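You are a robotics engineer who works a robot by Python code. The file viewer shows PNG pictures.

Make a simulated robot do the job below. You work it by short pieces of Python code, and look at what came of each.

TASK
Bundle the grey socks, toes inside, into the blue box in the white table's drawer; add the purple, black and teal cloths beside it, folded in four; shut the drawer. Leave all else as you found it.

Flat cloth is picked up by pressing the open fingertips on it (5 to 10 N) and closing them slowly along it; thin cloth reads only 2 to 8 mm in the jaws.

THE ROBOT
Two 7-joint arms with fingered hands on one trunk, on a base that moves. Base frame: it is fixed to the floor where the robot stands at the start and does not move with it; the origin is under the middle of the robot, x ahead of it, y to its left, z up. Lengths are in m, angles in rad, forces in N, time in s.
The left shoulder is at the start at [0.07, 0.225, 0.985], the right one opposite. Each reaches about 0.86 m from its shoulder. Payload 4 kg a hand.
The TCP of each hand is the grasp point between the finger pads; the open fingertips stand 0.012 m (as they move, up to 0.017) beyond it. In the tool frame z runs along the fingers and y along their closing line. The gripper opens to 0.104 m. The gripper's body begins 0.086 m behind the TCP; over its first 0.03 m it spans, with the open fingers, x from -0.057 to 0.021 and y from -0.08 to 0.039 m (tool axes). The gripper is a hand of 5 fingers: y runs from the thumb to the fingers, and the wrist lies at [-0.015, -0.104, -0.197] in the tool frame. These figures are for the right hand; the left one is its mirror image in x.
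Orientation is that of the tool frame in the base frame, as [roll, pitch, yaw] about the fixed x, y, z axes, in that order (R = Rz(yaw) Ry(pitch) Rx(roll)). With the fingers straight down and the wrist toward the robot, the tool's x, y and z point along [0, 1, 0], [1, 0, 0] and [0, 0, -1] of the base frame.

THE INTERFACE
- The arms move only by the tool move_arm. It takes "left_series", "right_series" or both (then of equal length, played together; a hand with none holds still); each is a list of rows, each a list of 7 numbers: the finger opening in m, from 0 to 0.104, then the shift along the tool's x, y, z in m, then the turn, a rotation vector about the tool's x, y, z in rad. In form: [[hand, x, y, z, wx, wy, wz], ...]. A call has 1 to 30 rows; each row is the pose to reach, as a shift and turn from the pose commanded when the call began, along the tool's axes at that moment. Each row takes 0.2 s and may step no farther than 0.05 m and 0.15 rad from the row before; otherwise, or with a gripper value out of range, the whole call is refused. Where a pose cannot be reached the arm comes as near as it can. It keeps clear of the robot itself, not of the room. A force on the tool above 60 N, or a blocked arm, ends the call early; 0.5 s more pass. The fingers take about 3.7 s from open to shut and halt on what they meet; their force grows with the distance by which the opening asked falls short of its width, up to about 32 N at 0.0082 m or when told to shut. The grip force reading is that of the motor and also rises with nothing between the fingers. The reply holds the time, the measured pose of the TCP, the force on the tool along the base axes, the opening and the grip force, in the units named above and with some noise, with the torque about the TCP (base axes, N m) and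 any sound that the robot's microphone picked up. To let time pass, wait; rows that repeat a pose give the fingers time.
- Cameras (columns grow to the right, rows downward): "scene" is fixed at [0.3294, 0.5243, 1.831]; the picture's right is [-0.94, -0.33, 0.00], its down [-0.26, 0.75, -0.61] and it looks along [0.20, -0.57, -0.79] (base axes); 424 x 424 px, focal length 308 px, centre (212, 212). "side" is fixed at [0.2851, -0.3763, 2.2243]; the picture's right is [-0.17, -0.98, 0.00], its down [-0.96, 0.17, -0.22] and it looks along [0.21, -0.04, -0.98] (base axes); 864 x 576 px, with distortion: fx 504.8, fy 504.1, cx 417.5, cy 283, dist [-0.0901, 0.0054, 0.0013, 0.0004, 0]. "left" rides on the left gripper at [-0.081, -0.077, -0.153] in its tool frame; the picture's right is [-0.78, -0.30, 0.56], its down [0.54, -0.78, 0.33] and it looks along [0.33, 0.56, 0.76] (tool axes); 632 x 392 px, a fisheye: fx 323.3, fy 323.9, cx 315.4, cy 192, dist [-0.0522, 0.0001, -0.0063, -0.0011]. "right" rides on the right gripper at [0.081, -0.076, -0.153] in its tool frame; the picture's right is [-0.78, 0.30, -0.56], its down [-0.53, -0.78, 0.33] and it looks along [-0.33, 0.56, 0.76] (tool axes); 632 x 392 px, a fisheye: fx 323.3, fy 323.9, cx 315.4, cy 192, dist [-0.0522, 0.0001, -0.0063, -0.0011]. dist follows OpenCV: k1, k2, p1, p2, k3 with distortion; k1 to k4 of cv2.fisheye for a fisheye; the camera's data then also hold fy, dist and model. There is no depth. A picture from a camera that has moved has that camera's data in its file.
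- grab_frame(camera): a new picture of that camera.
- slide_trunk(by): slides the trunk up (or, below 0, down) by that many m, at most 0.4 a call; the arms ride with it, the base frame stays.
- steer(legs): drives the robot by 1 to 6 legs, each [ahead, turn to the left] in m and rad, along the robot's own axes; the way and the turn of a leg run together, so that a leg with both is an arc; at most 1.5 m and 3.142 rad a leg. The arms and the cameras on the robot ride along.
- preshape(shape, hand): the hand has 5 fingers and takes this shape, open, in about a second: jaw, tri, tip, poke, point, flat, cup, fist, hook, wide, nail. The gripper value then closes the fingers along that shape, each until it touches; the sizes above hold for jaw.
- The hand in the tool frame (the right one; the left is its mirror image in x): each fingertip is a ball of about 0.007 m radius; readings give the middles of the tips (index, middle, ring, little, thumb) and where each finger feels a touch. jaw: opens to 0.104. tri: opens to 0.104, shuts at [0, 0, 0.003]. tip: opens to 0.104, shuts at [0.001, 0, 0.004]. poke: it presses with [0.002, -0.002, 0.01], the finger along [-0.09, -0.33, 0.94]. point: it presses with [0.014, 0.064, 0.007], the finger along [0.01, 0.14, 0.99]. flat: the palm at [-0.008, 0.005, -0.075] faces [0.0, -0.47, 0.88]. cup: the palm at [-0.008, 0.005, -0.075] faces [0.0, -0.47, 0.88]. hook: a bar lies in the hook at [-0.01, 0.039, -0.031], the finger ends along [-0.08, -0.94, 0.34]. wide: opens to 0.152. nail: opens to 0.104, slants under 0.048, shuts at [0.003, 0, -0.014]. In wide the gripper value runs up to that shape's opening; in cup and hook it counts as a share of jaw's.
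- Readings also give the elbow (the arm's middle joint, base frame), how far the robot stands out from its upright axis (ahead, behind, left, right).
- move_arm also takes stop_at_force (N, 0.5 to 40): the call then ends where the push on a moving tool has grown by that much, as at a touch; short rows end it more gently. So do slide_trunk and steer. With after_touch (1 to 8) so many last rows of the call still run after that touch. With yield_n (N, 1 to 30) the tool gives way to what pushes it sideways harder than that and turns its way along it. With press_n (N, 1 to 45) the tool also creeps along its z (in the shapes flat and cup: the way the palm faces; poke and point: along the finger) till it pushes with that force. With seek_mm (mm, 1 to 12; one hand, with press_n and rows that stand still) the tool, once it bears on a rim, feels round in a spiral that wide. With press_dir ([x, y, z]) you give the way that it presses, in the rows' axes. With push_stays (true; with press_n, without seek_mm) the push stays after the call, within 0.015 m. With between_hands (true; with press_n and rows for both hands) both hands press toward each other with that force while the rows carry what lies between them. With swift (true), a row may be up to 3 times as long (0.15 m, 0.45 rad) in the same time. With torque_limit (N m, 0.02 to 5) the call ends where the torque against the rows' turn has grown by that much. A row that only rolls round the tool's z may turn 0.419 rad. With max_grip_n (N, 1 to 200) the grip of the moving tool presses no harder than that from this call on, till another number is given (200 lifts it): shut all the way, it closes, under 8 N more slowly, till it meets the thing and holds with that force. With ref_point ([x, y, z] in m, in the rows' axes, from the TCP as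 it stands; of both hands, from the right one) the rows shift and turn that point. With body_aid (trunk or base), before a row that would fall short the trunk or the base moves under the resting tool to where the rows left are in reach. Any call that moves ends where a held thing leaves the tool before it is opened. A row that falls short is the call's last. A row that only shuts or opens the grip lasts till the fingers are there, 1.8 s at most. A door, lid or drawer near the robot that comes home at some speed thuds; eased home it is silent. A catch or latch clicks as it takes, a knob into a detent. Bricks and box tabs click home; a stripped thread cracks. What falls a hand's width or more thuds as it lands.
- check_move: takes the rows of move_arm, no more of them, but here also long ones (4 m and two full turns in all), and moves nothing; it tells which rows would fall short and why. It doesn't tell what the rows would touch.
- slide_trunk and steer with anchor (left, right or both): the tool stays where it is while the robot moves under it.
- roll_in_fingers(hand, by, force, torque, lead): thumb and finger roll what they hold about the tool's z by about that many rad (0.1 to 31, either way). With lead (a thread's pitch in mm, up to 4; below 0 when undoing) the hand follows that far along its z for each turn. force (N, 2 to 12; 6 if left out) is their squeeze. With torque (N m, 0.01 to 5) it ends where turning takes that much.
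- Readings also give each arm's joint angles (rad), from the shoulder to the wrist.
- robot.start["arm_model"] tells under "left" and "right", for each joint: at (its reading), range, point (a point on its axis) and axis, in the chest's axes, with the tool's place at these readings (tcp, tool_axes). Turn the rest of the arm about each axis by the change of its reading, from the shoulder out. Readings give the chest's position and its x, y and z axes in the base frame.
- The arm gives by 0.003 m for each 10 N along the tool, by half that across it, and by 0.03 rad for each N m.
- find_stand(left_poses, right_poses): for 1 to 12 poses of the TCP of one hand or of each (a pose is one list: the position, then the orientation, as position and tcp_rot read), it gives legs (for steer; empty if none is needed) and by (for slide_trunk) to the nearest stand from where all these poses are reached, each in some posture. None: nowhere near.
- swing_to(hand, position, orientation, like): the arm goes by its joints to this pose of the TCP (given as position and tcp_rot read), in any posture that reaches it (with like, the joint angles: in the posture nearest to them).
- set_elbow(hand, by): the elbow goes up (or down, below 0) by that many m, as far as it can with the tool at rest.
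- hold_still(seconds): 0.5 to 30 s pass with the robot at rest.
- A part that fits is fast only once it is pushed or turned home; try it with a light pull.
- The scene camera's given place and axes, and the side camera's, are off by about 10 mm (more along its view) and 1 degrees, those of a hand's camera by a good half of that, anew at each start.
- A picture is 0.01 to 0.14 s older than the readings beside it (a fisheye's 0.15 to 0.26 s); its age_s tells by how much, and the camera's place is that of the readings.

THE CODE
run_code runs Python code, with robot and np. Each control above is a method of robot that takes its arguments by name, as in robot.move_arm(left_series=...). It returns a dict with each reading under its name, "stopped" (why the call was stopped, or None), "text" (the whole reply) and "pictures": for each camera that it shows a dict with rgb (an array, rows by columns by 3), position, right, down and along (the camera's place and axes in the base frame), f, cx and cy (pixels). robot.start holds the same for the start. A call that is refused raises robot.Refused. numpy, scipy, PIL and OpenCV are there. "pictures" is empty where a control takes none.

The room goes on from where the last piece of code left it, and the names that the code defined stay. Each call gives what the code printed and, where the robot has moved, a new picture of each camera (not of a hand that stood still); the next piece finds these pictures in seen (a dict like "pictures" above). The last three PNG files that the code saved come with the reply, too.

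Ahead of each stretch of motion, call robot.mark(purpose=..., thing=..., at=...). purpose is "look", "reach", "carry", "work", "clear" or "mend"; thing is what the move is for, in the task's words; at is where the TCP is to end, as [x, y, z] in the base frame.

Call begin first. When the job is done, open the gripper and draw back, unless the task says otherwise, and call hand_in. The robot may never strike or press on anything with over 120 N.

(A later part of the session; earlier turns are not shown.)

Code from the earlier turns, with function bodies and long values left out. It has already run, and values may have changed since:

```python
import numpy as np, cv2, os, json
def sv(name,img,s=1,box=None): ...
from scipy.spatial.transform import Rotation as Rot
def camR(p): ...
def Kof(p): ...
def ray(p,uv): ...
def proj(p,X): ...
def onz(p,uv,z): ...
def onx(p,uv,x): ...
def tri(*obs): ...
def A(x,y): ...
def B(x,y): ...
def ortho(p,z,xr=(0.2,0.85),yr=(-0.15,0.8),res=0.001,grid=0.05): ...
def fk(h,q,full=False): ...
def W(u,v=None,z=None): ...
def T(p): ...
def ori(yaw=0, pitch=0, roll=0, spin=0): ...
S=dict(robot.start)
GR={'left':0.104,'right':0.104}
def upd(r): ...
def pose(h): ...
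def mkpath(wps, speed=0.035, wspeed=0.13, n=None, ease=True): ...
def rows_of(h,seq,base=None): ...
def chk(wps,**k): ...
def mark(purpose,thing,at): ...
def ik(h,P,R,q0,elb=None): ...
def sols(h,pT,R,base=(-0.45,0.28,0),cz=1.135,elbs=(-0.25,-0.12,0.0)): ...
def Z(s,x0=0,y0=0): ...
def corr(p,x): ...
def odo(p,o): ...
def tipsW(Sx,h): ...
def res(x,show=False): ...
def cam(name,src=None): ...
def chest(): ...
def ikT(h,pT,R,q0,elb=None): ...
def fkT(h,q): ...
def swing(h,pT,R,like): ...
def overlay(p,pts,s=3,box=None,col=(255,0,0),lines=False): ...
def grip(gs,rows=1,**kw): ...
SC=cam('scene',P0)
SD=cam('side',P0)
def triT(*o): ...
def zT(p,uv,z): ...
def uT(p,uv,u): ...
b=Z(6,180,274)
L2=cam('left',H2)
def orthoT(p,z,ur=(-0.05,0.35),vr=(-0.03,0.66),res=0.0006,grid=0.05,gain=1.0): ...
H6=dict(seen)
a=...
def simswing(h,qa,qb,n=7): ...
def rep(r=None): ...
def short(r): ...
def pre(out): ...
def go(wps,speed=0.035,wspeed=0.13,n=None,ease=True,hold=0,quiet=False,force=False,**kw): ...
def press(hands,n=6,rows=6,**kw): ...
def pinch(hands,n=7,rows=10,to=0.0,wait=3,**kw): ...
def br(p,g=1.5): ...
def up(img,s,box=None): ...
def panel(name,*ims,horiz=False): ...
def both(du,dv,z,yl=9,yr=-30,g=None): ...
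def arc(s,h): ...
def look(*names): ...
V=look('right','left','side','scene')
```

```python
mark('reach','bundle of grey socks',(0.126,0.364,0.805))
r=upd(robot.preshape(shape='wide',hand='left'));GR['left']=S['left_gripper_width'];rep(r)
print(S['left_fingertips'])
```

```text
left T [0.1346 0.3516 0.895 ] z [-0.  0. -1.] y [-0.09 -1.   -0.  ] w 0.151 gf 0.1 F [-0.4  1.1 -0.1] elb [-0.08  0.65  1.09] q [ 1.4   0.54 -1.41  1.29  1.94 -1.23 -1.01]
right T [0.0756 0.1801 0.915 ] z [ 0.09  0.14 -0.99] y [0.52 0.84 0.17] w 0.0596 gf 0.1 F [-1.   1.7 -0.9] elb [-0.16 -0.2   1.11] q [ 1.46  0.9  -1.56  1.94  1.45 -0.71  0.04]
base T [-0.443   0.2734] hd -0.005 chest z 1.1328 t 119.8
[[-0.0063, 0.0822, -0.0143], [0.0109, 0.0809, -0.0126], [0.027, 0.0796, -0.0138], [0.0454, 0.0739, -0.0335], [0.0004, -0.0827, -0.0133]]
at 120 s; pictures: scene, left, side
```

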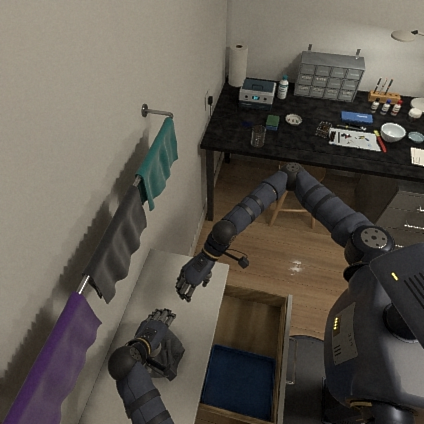

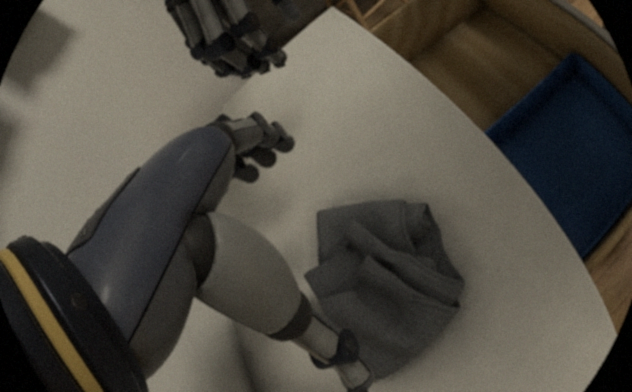

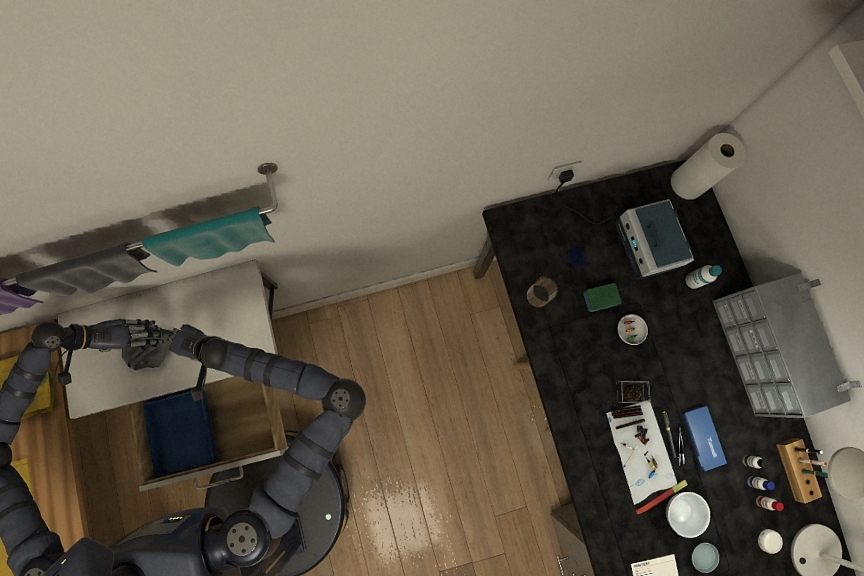

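```python
r=go({'left':[((0.128,0.362,0.85),ori(yaw=-99),0.148),((0.126,0.364,0.799),ori(yaw=-100),0.146)],
      'right':[((0.055,0.14,0.925),ori(yaw=45,pitch=18),0.05),((0.04,0.11,0.935),ori(yaw=35,pitch=28),0.04)]},speed=0.018)
print(S['left_fingertips'])
r=go({'left':[((0.126,0.364,0.803),None,0.125),((0.126,0.364,0.808),None,0.10)]},n=8,ease=False)
print(S['left_fingertips'])
```

```text
left T [0.1264 0.3646 0.7989] z [ 0.  0. -1.] y [-0.17 -0.99 -0.  ] w 0.1465 gf 0.1 F [-0.8 -0.1 -0.6] elb [-0.09  0.64  1.04] q [ 1.24  0.52 -1.44  1.21  1.92 -1.16 -1.22]
right T [0.0399 0.1103 0.9346] z [ 0.39  0.27 -0.88] y [0.72 0.5  0.47] w 0.04 gf 0.0 F [0.8 0.7 0.1] elb [-0.27 -0.27  1.09] q [ 1.14  1.29 -1.4   2.34  0.48 -0.55  0.96]
base T [-0.443   0.2734] hd -0.005 chest z 1.1344 t 121.7
[[-0.0065, 0.0796, -0.0121], [0.0118, 0.0794, -0.0109], [0.0263, 0.0816, -0.0138], [0.0444, 0.0749, -0.0346], [-0.0004, -0.0814, -0.0119]]
left T [0.1267 0.364  0.8134] z [ 0.01  0.   -1.  ] y [-0.17 -0.99 -0.  ] w 0.0929 gf 11.6 F [0.6 3.2 6.9] elb [-0.09  0.65  1.05] q [ 1.26  0.53 -1.42  1.22  1.92 -1.18 -1.2 ]
right T [0.0387 0.1104 0.9352] z [ 0.39  0.27 -0.88] y [0.72 0.51 0.47] w 0.0403 gf 0.1 F [-0.3  0.2 -0.1] elb [-0.27 -0.27  1.09] q [ 1.14  1.29 -1.4   2.34  0.48 -0.55  0.95]
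base T [-0.443   0.2734] hd -0.005 chest z 1.1346 t 124.2
  | left_touch: [[-0.0057, 0.0362, 0.0138], -, -, -, [-0.0037, -0.0381, 0.0137]]
[[-0.0053, 0.0355, 0.0087], [0.0103, 0.0495, 0.0037], [0.0263, 0.0534, 0.0005], [0.0435, 0.0534, -0.0168], [-0.0007, -0.0317, 0.0057]]
at 124 s; pictures: scene, right, left, side
```

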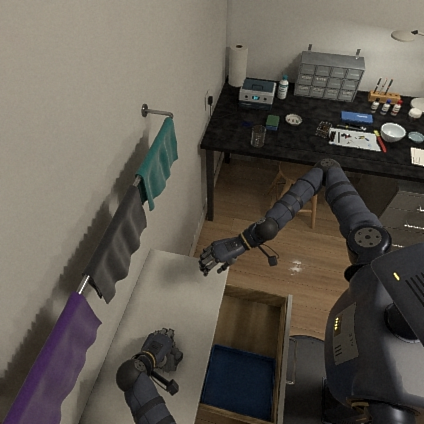

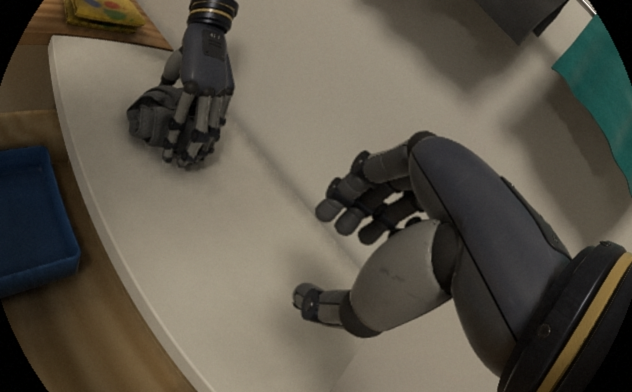

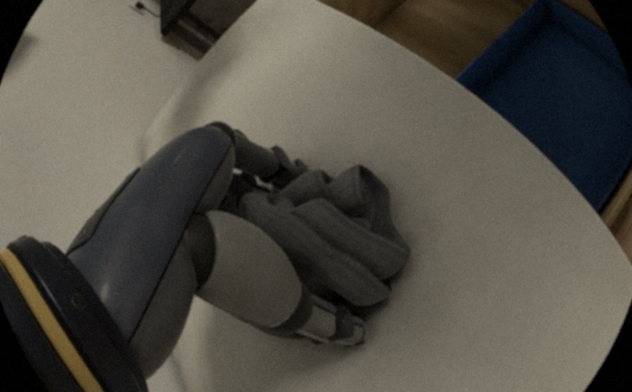

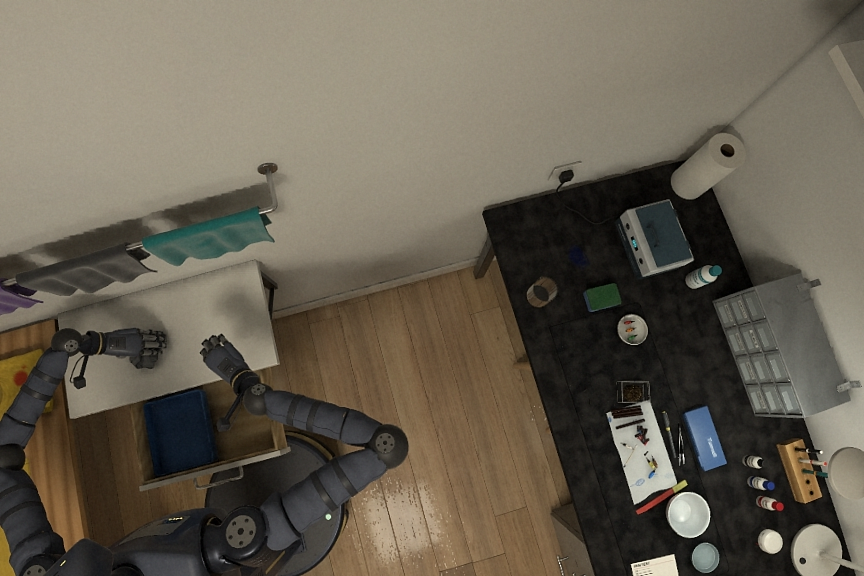

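```python
r=upd(robot.move_arm(left_series=[[g,0,0,-dz,0,0,0] for g,dz in zip(np.linspace(0.09,0.03,11).tolist(),[0.002,0.003,0.004]+[0.004]*8)],max_grip_n=14));GR['left']=0.03;rep(r)
print(S['left_fingertips'])
V=look('right','left')
panel('a.png',up(br(V['right'],1.8),5,(110,50,260,190)),up(br(V['left'],1.8),3,(230,120,470,360)),horiz=True)
```

```text
left T [0.1259 0.3637 0.8126] z [ 0.  0. -1.] y [-0.17 -0.99 -0.  ] w 0.0266 gf 3.7 F [ 1.5 -2.5 -0.4] elb [-0.09  0.65  1.05] q [ 1.26  0.53 -1.42  1.23  1.92 -1.18 -1.2 ]
right T [0.0396 0.1101 0.9344] z [ 0.39  0.27 -0.88] y [0.72 0.51 0.47] w 0.0403 gf 0.0 F [-0.3 -0.3  0.1] elb [-0.28 -0.27  1.09] q [ 1.14  1.29 -1.4   2.34  0.48 -0.55  0.95]
base T [-0.443   0.2734] hd -0.005 chest z 1.1344 t 129.7
[[-0.0065, 0.02, 0.003], [0.0111, 0.0215, 0.0031], [0.0278, 0.0184, 0.0008], [0.0428, 0.0195, -0.0123], [-0.0006, -0.0156, 0.0023]]
at 130 s; pictures: scene, left, side, a.png
```

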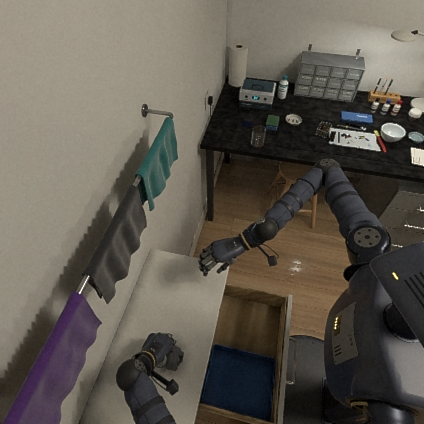

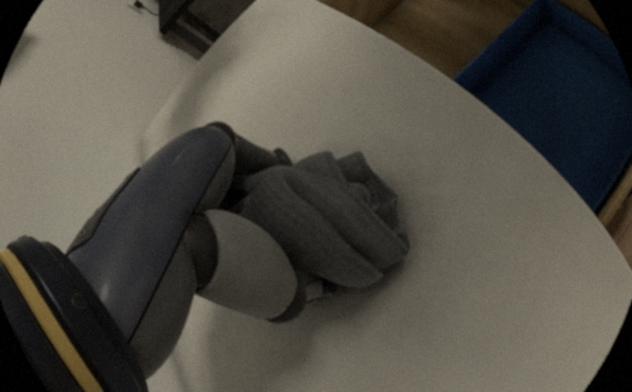

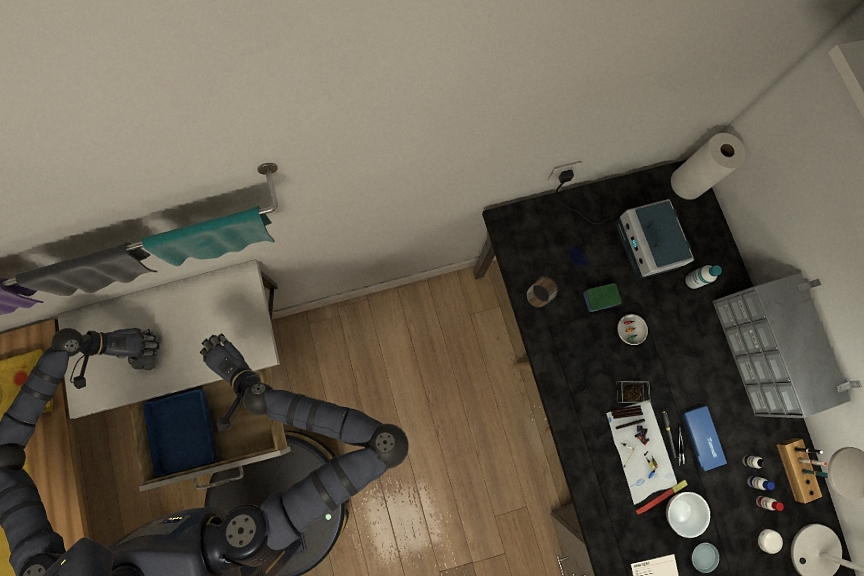

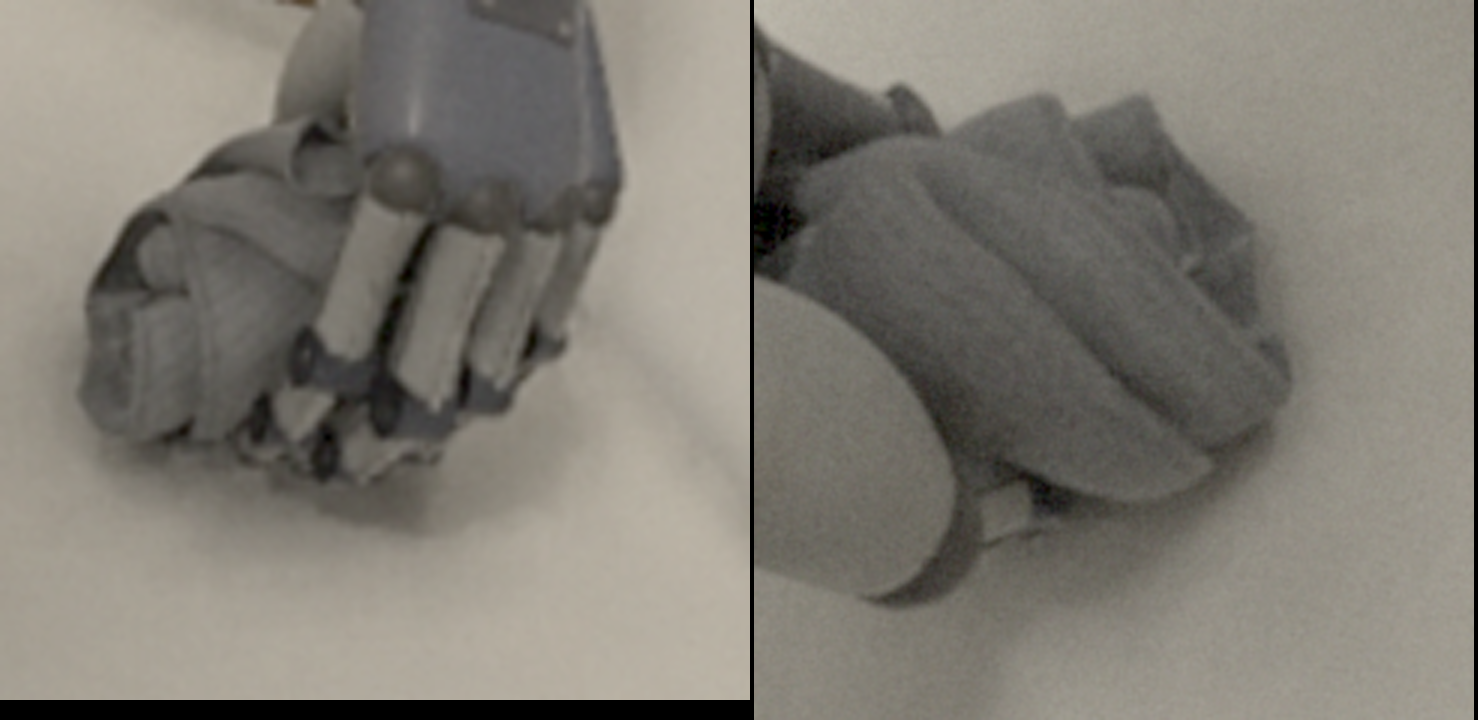

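```python
mark('carry','bundle of grey socks into the blue box',(-0.108,0.358,0.684))
r=go({'left':[((0.126,0.364,0.818),None,0.022),((0.115,0.364,0.858),ori(yaw=-99),0.022),((0.0,0.36,0.868),ori(yaw=-93),0.022),((-0.10,0.358,0.835),ori(yaw=-88),0.022),((-0.108,0.358,0.77),ori(yaw=-88),0.022)]},speed=0.02)
V=look('left','right')
panel('a.png',up(br(V['left'],1.8),2.5,(200,40,560,392)))
```

```text
left T [-0.1082  0.3588  0.7696] z [-0.  0. -1.] y [ 0.03 -1.   -0.  ] w 0.0192 gf 0.7 F [ 1.3 -0.9  0.2] elb [-0.19  0.75  1.04] q [ 1.09  0.95 -1.64  2.2   1.26 -0.76 -0.32]
right T [0.0397 0.1102 0.9344] z [ 0.39  0.27 -0.88] y [0.72 0.51 0.47] w 0.0403 gf 0.1 F [-0.7 -0.1 -0.4] elb [-0.28 -0.27  1.09] q [ 1.15  1.29 -1.4   2.34  0.49 -0.55  0.95]
base T [-0.443   0.2734] hd -0.005 chest z 1.1336 t 134.3
at 134 s; pictures: scene, left, side, a.png
```

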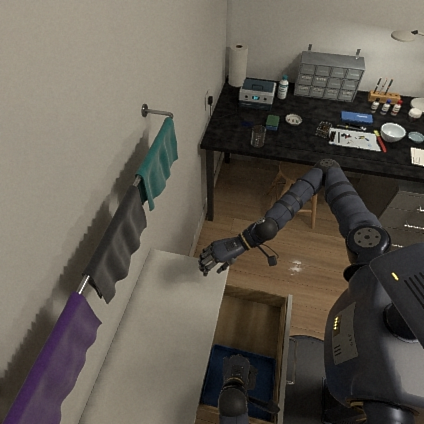

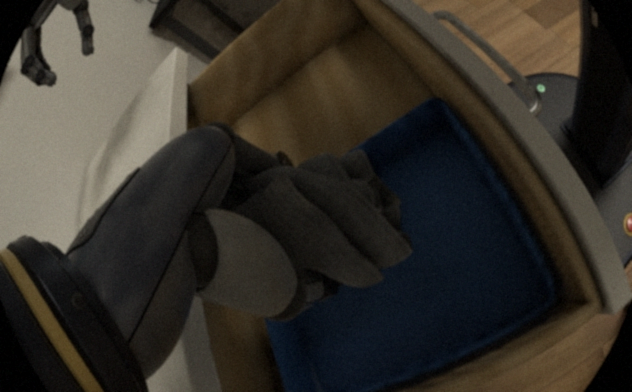

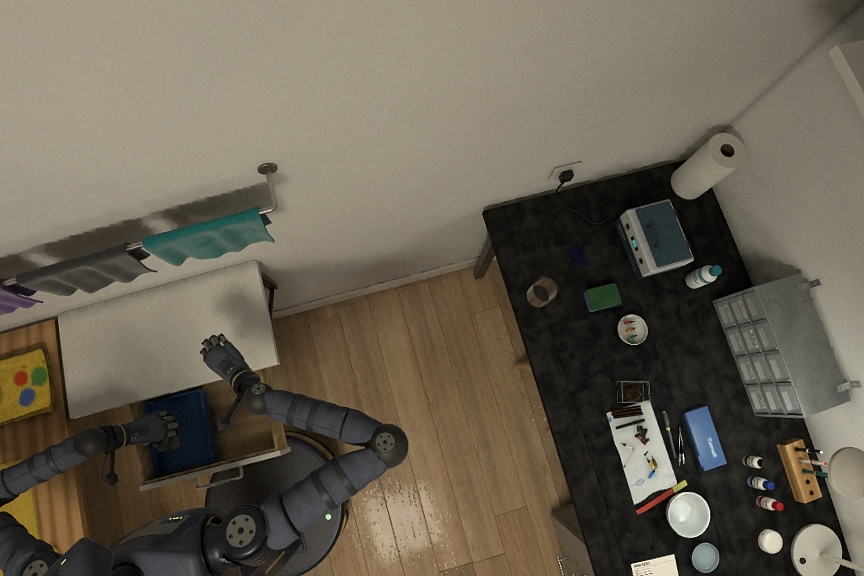

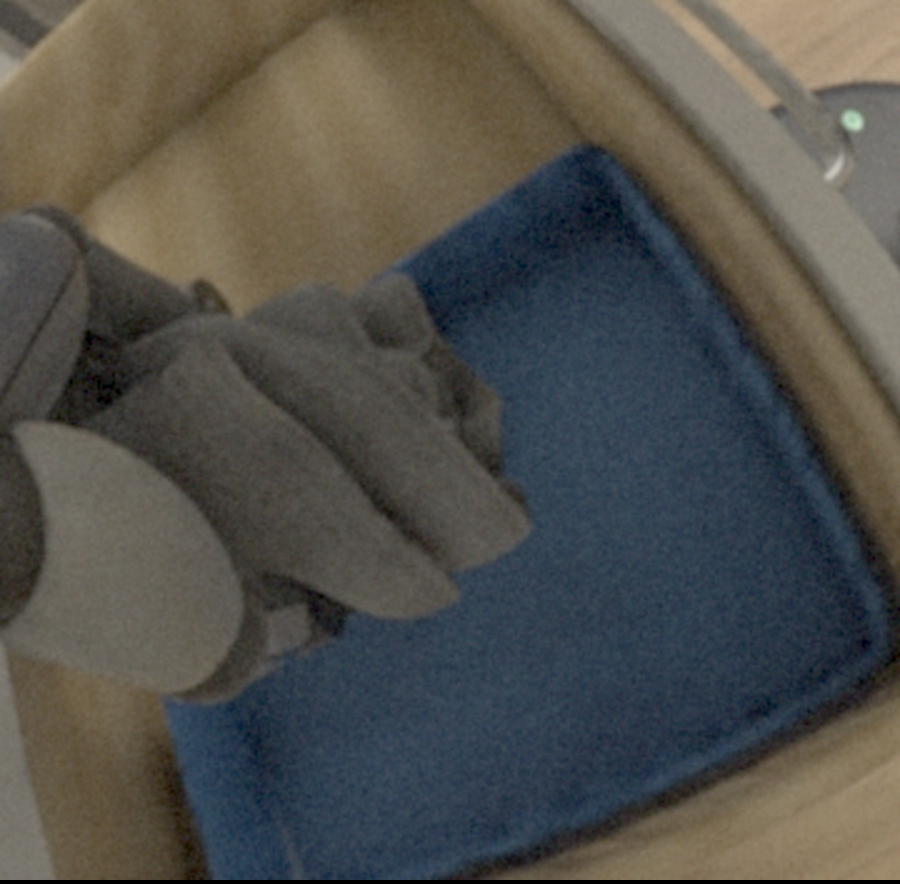

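```python
print(triT((V['left'],(439,100)),(SD,a(556,668)),(SC,b(568,508))), triT((V['left'],(200+352/2.5,40+0/2.5+5)),(SC,b(604,200))))
r=go({'left':[((-0.108,0.359,0.70),)]},speed=0.018,quiet=True)
if not short(r): r=go({'left':[((-0.108,0.359,0.676),)]},speed=0.004,ease=False,stop_at_force=5)
```

```text
Traceback (most recent call last):
  File "code50", line 2, in <module>
    print(triT((V['left'],(439,100)),(SD,a(556,668)),(SC,b(568,508))), triT((V['left'],(200+352/2.5,40+0/2.5+5)),(SC,b(604,200))))
                                         ~^^^^^^^^^
TypeError: 'numpy.float64' object is not callable
at 134 s; pictures: none, as the robot has not moved
```

```python
za=Z(6,120,350);zb=Z(6,180,274)
print(triT((V['left'],(439,100)),(SD,za(556,668)),(SC,zb(568,508))))
r=go({'left':[((-0.108,0.359,0.70),)]},speed=0.018,quiet=True)
if not short(r): r=go({'left':[((-0.108,0.359,0.676),)]},speed=0.004,ease=False,stop_at_force=5)
```

```text
(array([-0.2183,  0.2702,  0.7072]), [0.0029, 0.0014, 0.0037])
STOPPED: stopped in row 7 (left hand): the force on the tool changed by as much as was asked; the commanded pose now lies on the row's line, as far along as the tool got
left T [-0.1083  0.3582  0.6824] z [-0.  0. -1.] y [ 0.03 -1.   -0.  ] w 0.0192 gf 0.2 F [-0.7 -0.4 -0.2] elb [-0.19  0.73  1.  ] q [ 0.96  0.87 -1.72  2.01  1.16 -0.6  -0.4 ]
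right T [0.0394 0.1102 0.9344] z [ 0.39  0.27 -0.88] y [0.72 0.51 0.47] w 0.0403 gf 0.1 F [-0.6 -0.1  0.1] elb [-0.27 -0.27  1.09] q [ 1.15  1.29 -1.4   2.34  0.49 -0.55  0.95]
base T [-0.443   0.2734] hd -0.005 chest z 1.1336 t 137.9
  | stopped in row 7 (left hand): the force on the tool changed by as much as was asked; the commanded pose now lies on the row's line, as far along as the tool got
at 138 s; pictures: scene, left, side
```

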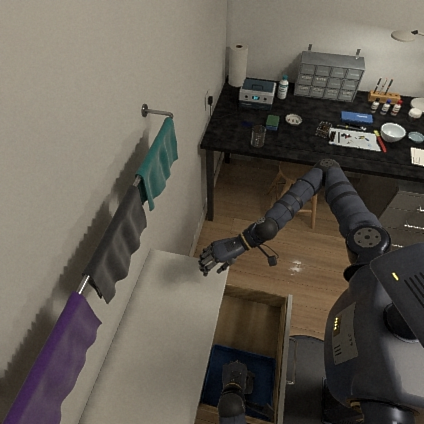

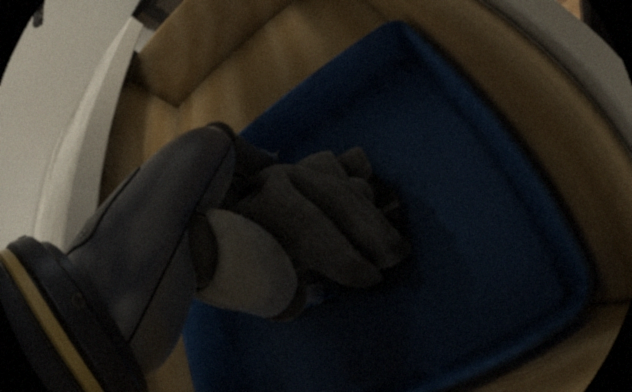

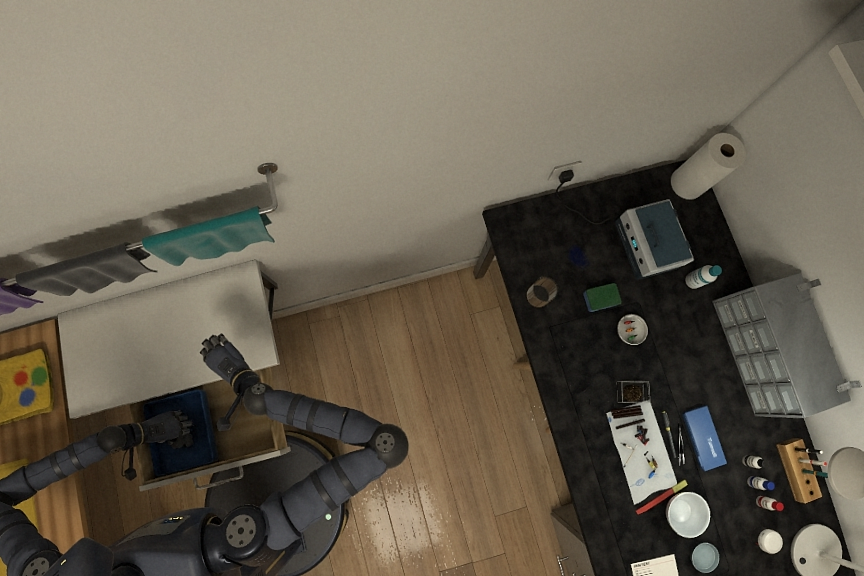

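```python
mark('clear','bundle of grey socks',(-0.10,0.40,0.87))
r=go({'left':[((-0.108,0.360,0.685),None,0.035),((-0.108,0.361,0.685),None,0.102)]},n=12,ease=False,hold=2,max_grip_n=200,quiet=True)
r=go({'left':[((-0.108,0.362,0.77),None,0.102),((-0.098,0.385,0.835),ori(yaw=-80,pitch=3),0.102)]},speed=0.022)
V=look('left','scene','side')
panel('a.png',up(br(V['left'],2.0),3,(260,120,520,392)),up(br(V['scene'],2.0),8,(190,330,290,424)),horiz=True)
```

```text
left T [-0.0986  0.3854  0.8353] z [ 0.01 -0.05 -1.  ] y [ 0.17 -0.98  0.05] w 0.098 gf 0.2 F [-1.  -0.7  1.5] elb [-0.22  0.78  1.07] q [ 1.16  1.12 -1.53  2.33  1.36 -0.77 -0.23]
right T [0.0396 0.1102 0.9344] z [ 0.39  0.27 -0.88] y [0.72 0.51 0.47] w 0.0403 gf 0.0 F [-0.6 -0.1  0. ] elb [-0.28 -0.27  1.09] q [ 1.15  1.29 -1.4   2.34  0.49 -0.55  0.95]
base T [-0.443   0.2734] hd -0.005 chest z 1.1336 t 145.4
at 145 s; pictures: scene, left, side, a.png
```

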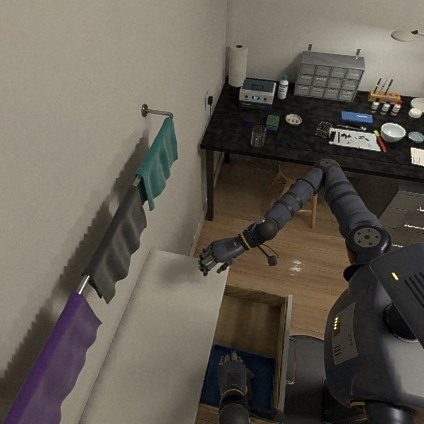

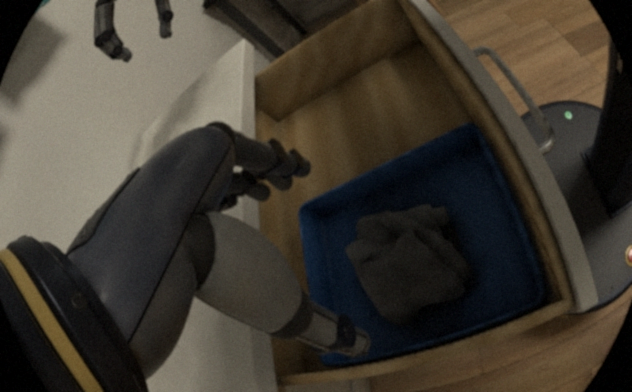

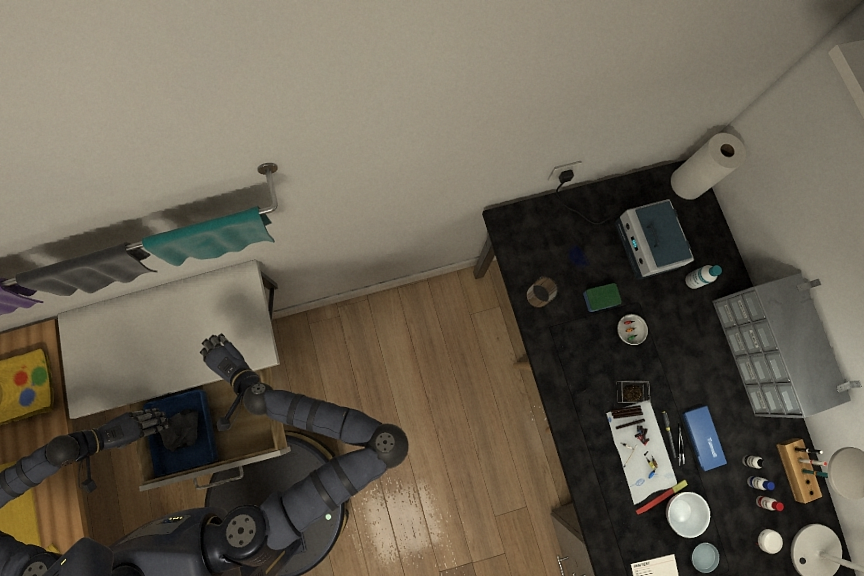

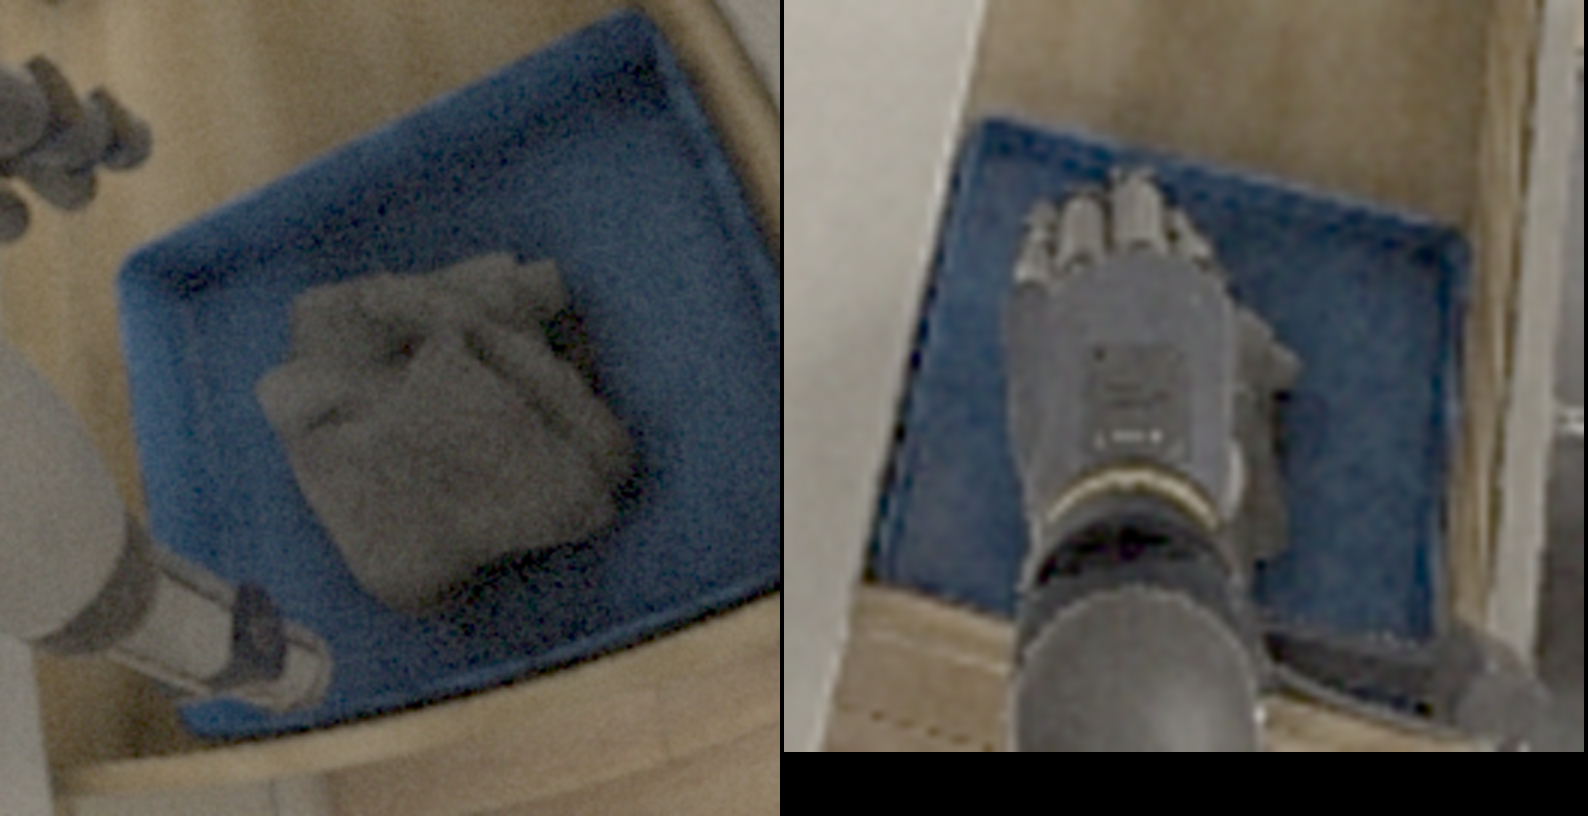

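```python
def oh(h,pitch,toe=15,yaw=0,spin=0):
    s=1 if h=='right' else -1
    return ori(yaw=yaw,pitch=pitch)@Rot.from_euler('y',s*toe,degrees=True).as_matrix()@Rot.from_euler('z',-s*spin,degrees=True).as_matrix()
L6=cam('left',H6)
print('purple BL',triT((L2,Z(6)(489,181)),(L6,(44,82))))
print(uT(L2,[Z(6)(489,181)],0.216),uT(L6,[(44,82)],0.216))
def trace(wps,**k):
    out=mkpath(wps,**k);c,Rc=chest()
    for h,s in out.items():
        q=np.array(S[h+'_joint angles'])
        for i,(P,R,g) in enumerate(s):
            q,ep,er,el=ik(h,Rc.T@(P-c),Rc.T@R,q)
            if i%4==3 or i==len(s)-1:
                pts=fkT(h,q)[2];print(h,i,np.round(T(P),2),'wr',np.round(pts[5],2),'el',np.round(pts[3],2),np.round(q,2),round(ep,3),round(er,2))
wp={'left':[((-0.02,0.50,0.93),ori(yaw=-45,pitch=30)),((0.09,0.58,1.03),oh('left',85)),((0.18,0.61,1.12),oh('left',125)),((0.218,0.605,1.19),oh('left',125))],
    'right':[((0.07,0.20,0.97),ori(yaw=30,pitch=55)),((0.12,0.33,1.04),oh('right',90)),((0.18,0.41,1.12),oh('right',125)),((0.218,0.418,1.19),oh('right',125))]}
trace(wp)
```

```text
purple BL (array([0.2136, 0.6327, 1.1674]), [0.0008, 0.0008])
[[0.216  0.6333 1.1683]] [[0.216  0.6341 1.1667]]
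left 3 [-0.05  0.46  0.89] wr [-0.13  0.6   1.05] el [-0.33  0.82  1.12] [ 1.14  1.51 -1.48  2.35  1.6  -0.4  -0.39] 0.0 0.0
left 7 [-0.    0.52  0.95] wr [-0.15  0.66  1.04] el [-0.39  0.83  1.15] [ 0.95  1.7  -1.38  2.32  1.26  0.12  0.03] 0.0 0.0
left 11 [0.05 0.56 0.99] wr [-0.15  0.67  0.98] el [-0.37  0.83  1.13] [ 0.92  1.62 -1.52  2.22  1.56  0.73 -0.37] 0.0 0.0
left 15 [0.1  0.59 1.04] wr [-0.08  0.65  0.93] el [-0.3   0.82  1.08] [ 0.9   1.37 -1.5   1.98  1.56  1.2  -0.43] 0.0 0.0
left 19 [0.17 0.61 1.1 ] wr [0.06 0.68 0.92] el [-0.21  0.77  1.04] [ 1.01  1.04 -1.42  1.42  1.3   1.51 -0.21] 0.0 0.0
left 23 [0.22 0.61 1.19] wr [0.12 0.67 1.  ] el [-0.17  0.75  1.06] [ 1.19  0.92 -1.38  1.24  1.28  1.41 -0.13] 0.0 0.0
right 3 [0.06 0.16 0.95] wr [-0.12  0.04  1.02] el [-0.25 -0.24  1.03] [ 0.84  1.11 -1.2   2.36 -0.14 -0.64  1.33] 0.0 0.0
right 7 [0.08 0.22 0.98] wr [-0.11  0.11  0.99] el [-0.23 -0.18  0.95] [ 0.64  0.81 -1.1   2.27 -0.66 -0.76  1.47] 0.0 0.0
right 11 [0.1  0.28 1.01] wr [-0.1   0.19  0.95] el [-0.2  -0.09  0.89] [ 0.58  0.49 -1.12  2.07 -1.15 -0.85  1.57] 0.0 0.0
right 15 [0.13 0.34 1.05] wr [-0.05  0.28  0.93] el [-0.16 -0.01  0.89] [ 0.69  0.22 -1.2   1.72 -1.6  -1.    1.83] 0.0 0.0
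right 19 [0.17 0.4  1.11] wr [0.06 0.34 0.92] el [-0.1   0.08  0.95] [ 0.98 -0.03 -1.33  1.1  -1.98 -1.27  2.24] 0.0 0.0
right 23 [0.22 0.42 1.19] wr [0.13 0.35 1.  ] el [-0.07  0.12  1.01] [ 1.18 -0.16 -1.28  0.83 -1.98 -1.25  2.39] 0.0 0.0
at 145 s; pictures: none, as the robot has not moved
```

```python
wp={'left':[((0.02,0.47,0.90),ori(yaw=-28,pitch=18),0.05),((0.10,0.55,0.98),oh('left',62,10),0.035),((0.15,0.595,1.06),oh('left',100),0.03),((0.18,0.61,1.115),oh('left',125),0.028)],
    'right':[((0.07,0.17,0.96),ori(yaw=30,pitch=45),0.035),((0.11,0.28,1.01),oh('right',72),0.03),((0.15,0.37,1.07),oh('right',102),0.03),((0.18,0.41,1.115),oh('right',125),0.028)]}
trace(wp)
```

```text
left 3 [-0.04  0.43  0.86] wr [-0.11  0.54  1.04] el [-0.27  0.81  1.08] [ 1.11  1.28 -1.44  2.35  1.07 -0.63  0.22] 0.0 0.0
left 7 [0.02 0.47 0.9 ] wr [-0.12  0.56  1.05] el [-0.29  0.81  1.09] [ 1.    1.35 -1.28  2.38  0.57 -0.71  0.92] 0.0 0.0
left 11 [0.07 0.52 0.95] wr [-0.13  0.6   1.01] el [-0.33  0.82  1.09] [ 0.7   1.44 -1.15  2.33 -0.51 -0.64  1.84] 0.0 0.0
left 15 [0.12 0.56 1.  ] wr [-0.1   0.62  0.96] el [-0.31  0.81  1.06] [ 0.59  1.35 -1.12  2.11 -1.25 -0.91  2.42] 0.0 0.0
left 19 [0.15 0.6  1.06] wr [-0.01  0.66  0.92] el [-0.27  0.79  1.03] [ 0.69  1.16 -1.11  1.7  -1.8  -1.18  2.85] 0.0 0.0
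left 23 [0.18 0.61 1.12] wr [0.09 0.68 0.92] el [-0.2   0.75  1.01] [ 0.91  0.94 -1.2   1.28 -1.99 -1.5   3.  ] 0.0 0.0
right 3 [0.05 0.13 0.94] wr [-0.11  0.01  1.04] el [-0.26 -0.26  1.06] [ 0.98  1.21 -1.29  2.35  0.13 -0.59  1.2 ] 0.0 0.0
right 7 [0.07 0.17 0.96] wr [-0.11  0.05  1.02] el [-0.24 -0.23  1.02] [ 0.85  1.04 -1.19  2.33 -0.18 -0.71  1.35] 0.0 0.0
right 11 [0.09 0.24 0.99] wr [-0.11  0.15  0.99] el [-0.2  -0.15  0.93] [ 0.68  0.68 -1.16  2.23 -0.7  -0.97  1.45] 0.0 0.0
right 15 [0.12 0.31 1.03] wr [-0.08  0.24  0.95] el [-0.17 -0.05  0.9 ] [ 0.7   0.35 -1.22  1.93 -1.21 -1.04  1.63] 0.0 0.0
right 19 [0.15 0.37 1.07] wr [-0.    0.31  0.93] el [-0.12  0.02  0.93] [ 0.88  0.14 -1.34  1.48 -1.67 -1.14  1.99] 0.0 0.0
right 23 [0.18 0.41 1.12] wr [0.09 0.34 0.92] el [-0.09  0.09  0.98] [ 1.07 -0.09 -1.43  0.94 -1.94 -1.39  2.31] 0.0 0.0
at 145 s; pictures: none, as the robot has not moved
```

```python
for nm,h,pT in (('purple L','left',(0.218,0.61,1.188)),('black L','left',(0.22,0.335,1.18)),('black R','right',(0.22,0.15,1.18)),('teal R','right',(0.215,-0.12,1.186))):
  for pitch,toe,yaw in ((125,15,0),(125,5,0),(115,15,0),(125,15,12)):
    s=''
    for e in (-0.08,-0.16,-0.22):
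        q,ep,er,el=ikT(h,pT,oh(h,pitch,toe,yaw=yaw*(1 if h=='left' else -1)),[0.9,0.6,-1.2,1.28,-1.9,-1.4,2.6],e)
        s+=' | %.2f %s %s'%(el[2],np.round(q[4:],2),'' if ep<0.002 and er<0.01 else 'X')
    print(nm,pitch,toe,yaw,s)
```

```text
purple L 125 15 0  | -0.05 [-1.74 -1.5   3.  ]  | -0.07 [-1.81 -1.44  3.  ] X | -0.08 [-1.85 -1.41  3.  ] X
purple L 125 5 0  | -0.08 [-1.71 -1.45  2.8 ]  | -0.16 [-2.12 -1.16  2.91]  | -0.19 [-2.34 -1.05  3.  ] 
purple L 115 15 0  | -0.08 [-1.83 -1.17  2.99]  | -0.10 [-1.91 -1.1   3.  ]  | -0.11 [-1.94 -1.08  3.  ] X
purple L 125 15 12  | -0.08 [-1.79 -1.38  2.74]  | -0.16 [-2.2  -1.11  2.87]  | -0.20 [-2.47 -0.99  3.  ] 
black L 125 15 0  | -0.08 [-1.67 -1.42  2.44]  | -0.16 [-2.07 -1.14  2.54]  | -0.22 [-2.56 -0.92  2.77] 
black L 125 5 0  | -0.08 [-1.55 -1.55  2.27]  | -0.16 [-1.94 -1.25  2.32]  | -0.22 [-2.38 -1.01  2.5 ] 
black L 115 15 0  | -0.08 [-1.53 -1.27  2.34]  | -0.16 [-1.85 -0.98  2.38]  | -0.22 [-2.24 -0.73  2.54] 
black L 125 15 12  | -0.08 [-1.59 -1.46  2.18]  | -0.16 [-1.96 -1.17  2.24]  | -0.22 [-2.4  -0.93  2.43] 
black R 125 15 0  | -0.08 [-1.71 -1.42  2.54]  | -0.16 [-2.1  -1.13  2.65]  | -0.22 [-2.57 -0.92  2.88] 
black R 125 5 0  | -0.08 [-1.58 -1.53  2.35]  | -0.16 [-1.95 -1.24  2.41]  | -0.22 [-2.36 -1.    2.59] 
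black R 115 15 0  | -0.08 [-1.58 -1.25  2.45]  | -0.16 [-1.9  -0.95  2.5 ]  | -0.22 [-2.29 -0.72  2.69] 
black R 125 15 12  | -0.08 [-1.62 -1.45  2.27]  | -0.16 [-1.99 -1.15  2.34]  | -0.22 [-2.4  -0.93  2.53] 
teal R 125 15 0  | -0.03 [-1.59 -1.58  3.  ] X | -0.03 [-1.61 -1.56  3.  ] X | -0.04 [-1.63 -1.54  3.  ] X
teal R 125 5 0  | -0.08 [-1.74 -1.45  2.95]  | -0.13 [-2.01 -1.27  3.  ]  | -0.13 [-2.03 -1.26  3.  ] 
teal R 115 15 0  | -0.03 [-1.6  -1.36  3.  ] X | -0.03 [-1.63 -1.33  3.  ] X | -0.04 [-1.66 -1.31  3.  ] X
teal R 125 15 12  | -0.08 [-1.83 -1.4   2.89]  | -0.15 [-2.2  -1.17  3.  ]  | -0.15 [-2.21 -1.16  3.  ]
at 145 s; pictures: none, as the robot has not moved
```

```python
mark('reach','purple cloth',(0.216,0.515,1.186))
r=upd(robot.preshape(shape='jaw',hand='left'));GR['left']=0.104
wp={'left':[((0.02,0.47,0.90),ori(yaw=-25,pitch=18),0.03),((0.10,0.55,0.98),oh('left',62,6),0.026),((0.155,0.595,1.065),oh('left',100,6,yaw=4),0.026),((0.192,0.612,1.135),oh('left',125,6,yaw=5),0.026)],
    'right':[((0.07,0.17,0.96),ori(yaw=30,pitch=45),0.035),((0.11,0.28,1.01),oh('right',72,18),0.03),((0.155,0.37,1.075),oh('right',102,18),0.026),((0.192,0.414,1.135),oh('right',125,17),0.026)]}
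r=go(wp,speed=0.035)
V=look('left','right')
panel('a.png',up(br(V['left'],1.6),3,(200,60,480,360)),up(br(V['right'],1.6),3,(150,60,430,360)),horiz=True)
```

```text
left T [0.1914 0.6129 1.1347] z [ 0.82 -0.03  0.57] y [-0.57 -0.05  0.82] w 0.0252 gf 0.1 F [ 2.1 -1.8  2.5] elb [-0.2   0.74  1.  ] q [ 0.86  0.89 -1.08  1.37 -1.9  -1.42  2.72]
right T [0.1914 0.4146 1.1351] z [0.78 0.3  0.55] y [-0.57 -0.    0.82] w 0.0281 gf 0.1 F [ 0.1 -0.7 -1.2] elb [-0.08  0.09  0.99] q [ 1.11 -0.09 -1.4   0.92 -1.95 -1.34  2.36]
base T [-0.443   0.2734] hd -0.005 chest z 1.1337 t 151.7
at 152 s; pictures: scene, right, left, side, a.png
```

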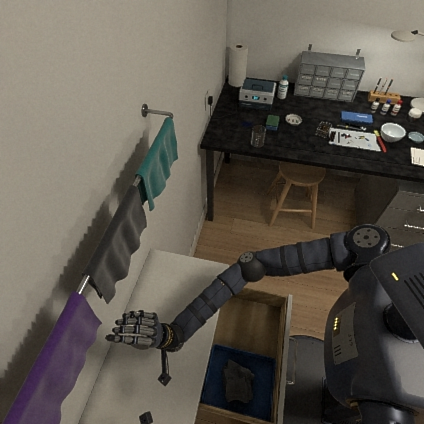

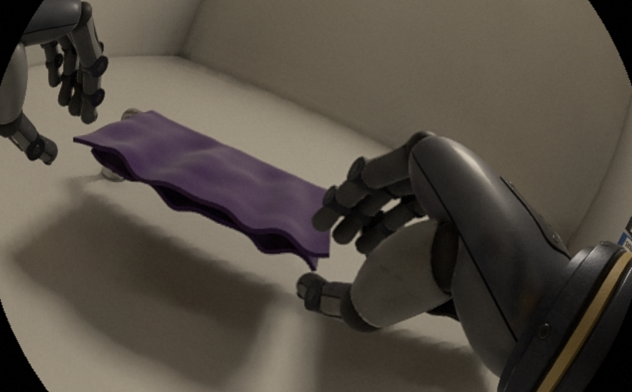

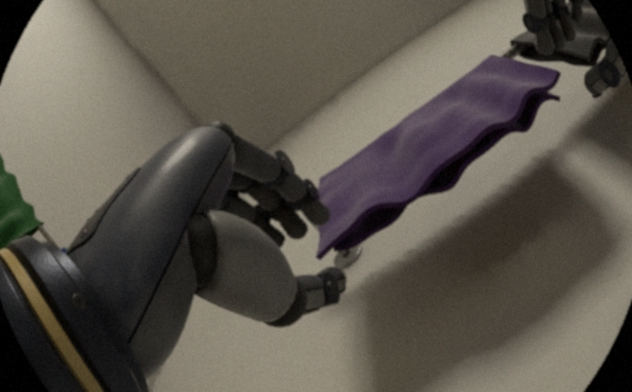

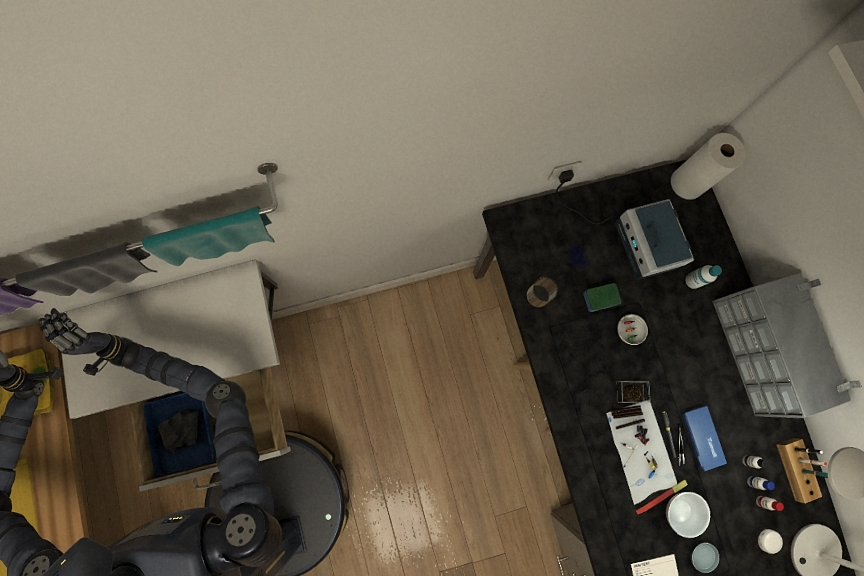

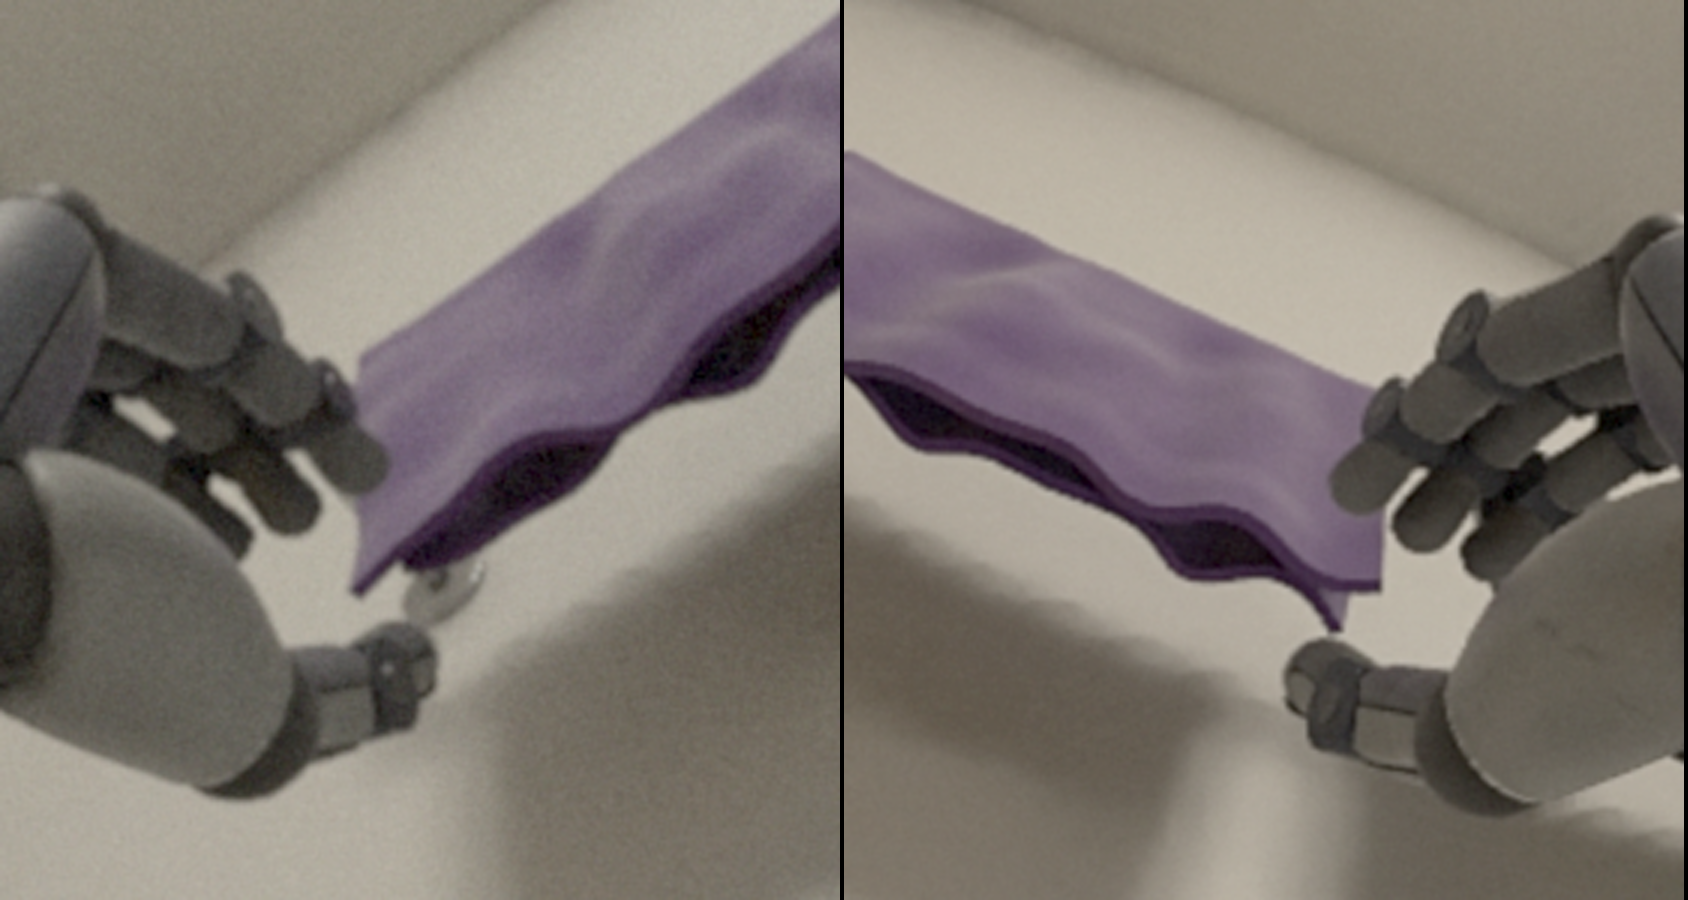

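```python
HP=V
zl=Z(3,200,60);zr=Z(3,150,60)
panel('a.png',up(br(V['left'],1.6),7,(480,40,600,150)),up(br(V['right'],1.6),7,(40,90,160,200)),horiz=True)
print('front BL',triT((V['left'],zl(355,594)),(V['right'],(74,139))))
print('front BR',triT((V['right'],zr(1382-844,587)),(V['left'],(559,72))))
print('back BR',triT((V['right'],zr(1338-844,630)),(V['left'],(559,98))))
print('back BL',triT((V['left'],zl(402,566)),(V['right'],(92,150))))
for h in ('left','right'): print(h,T(tipsW(S,h)))
```

```text
front BL (array([0.2184, 0.6343, 1.1702]), [0.0006, 0.0006])
front BR (array([0.2175, 0.3996, 1.1789]), [0.0008, 0.0008])
back BR (array([0.2441, 0.4006, 1.1934]), [0.0008, 0.0008])
back BL (array([0.2358, 0.632 , 1.1984]), [0.0012, 0.0012])
left [[0.1834 0.6054 1.153 ]
 [0.1835 0.622  1.1537]
 [0.1799 0.6388 1.153 ]
 [0.1675 0.6554 1.1496]
 [0.2056 0.6141 1.1193]]
right [[0.1813 0.4217 1.153 ]
 [0.1854 0.405  1.1553]
 [0.1866 0.3874 1.1566]
 [0.1794 0.3708 1.1545]
 [0.2058 0.4159 1.1196]]
at 152 s; pictures: a.png
```

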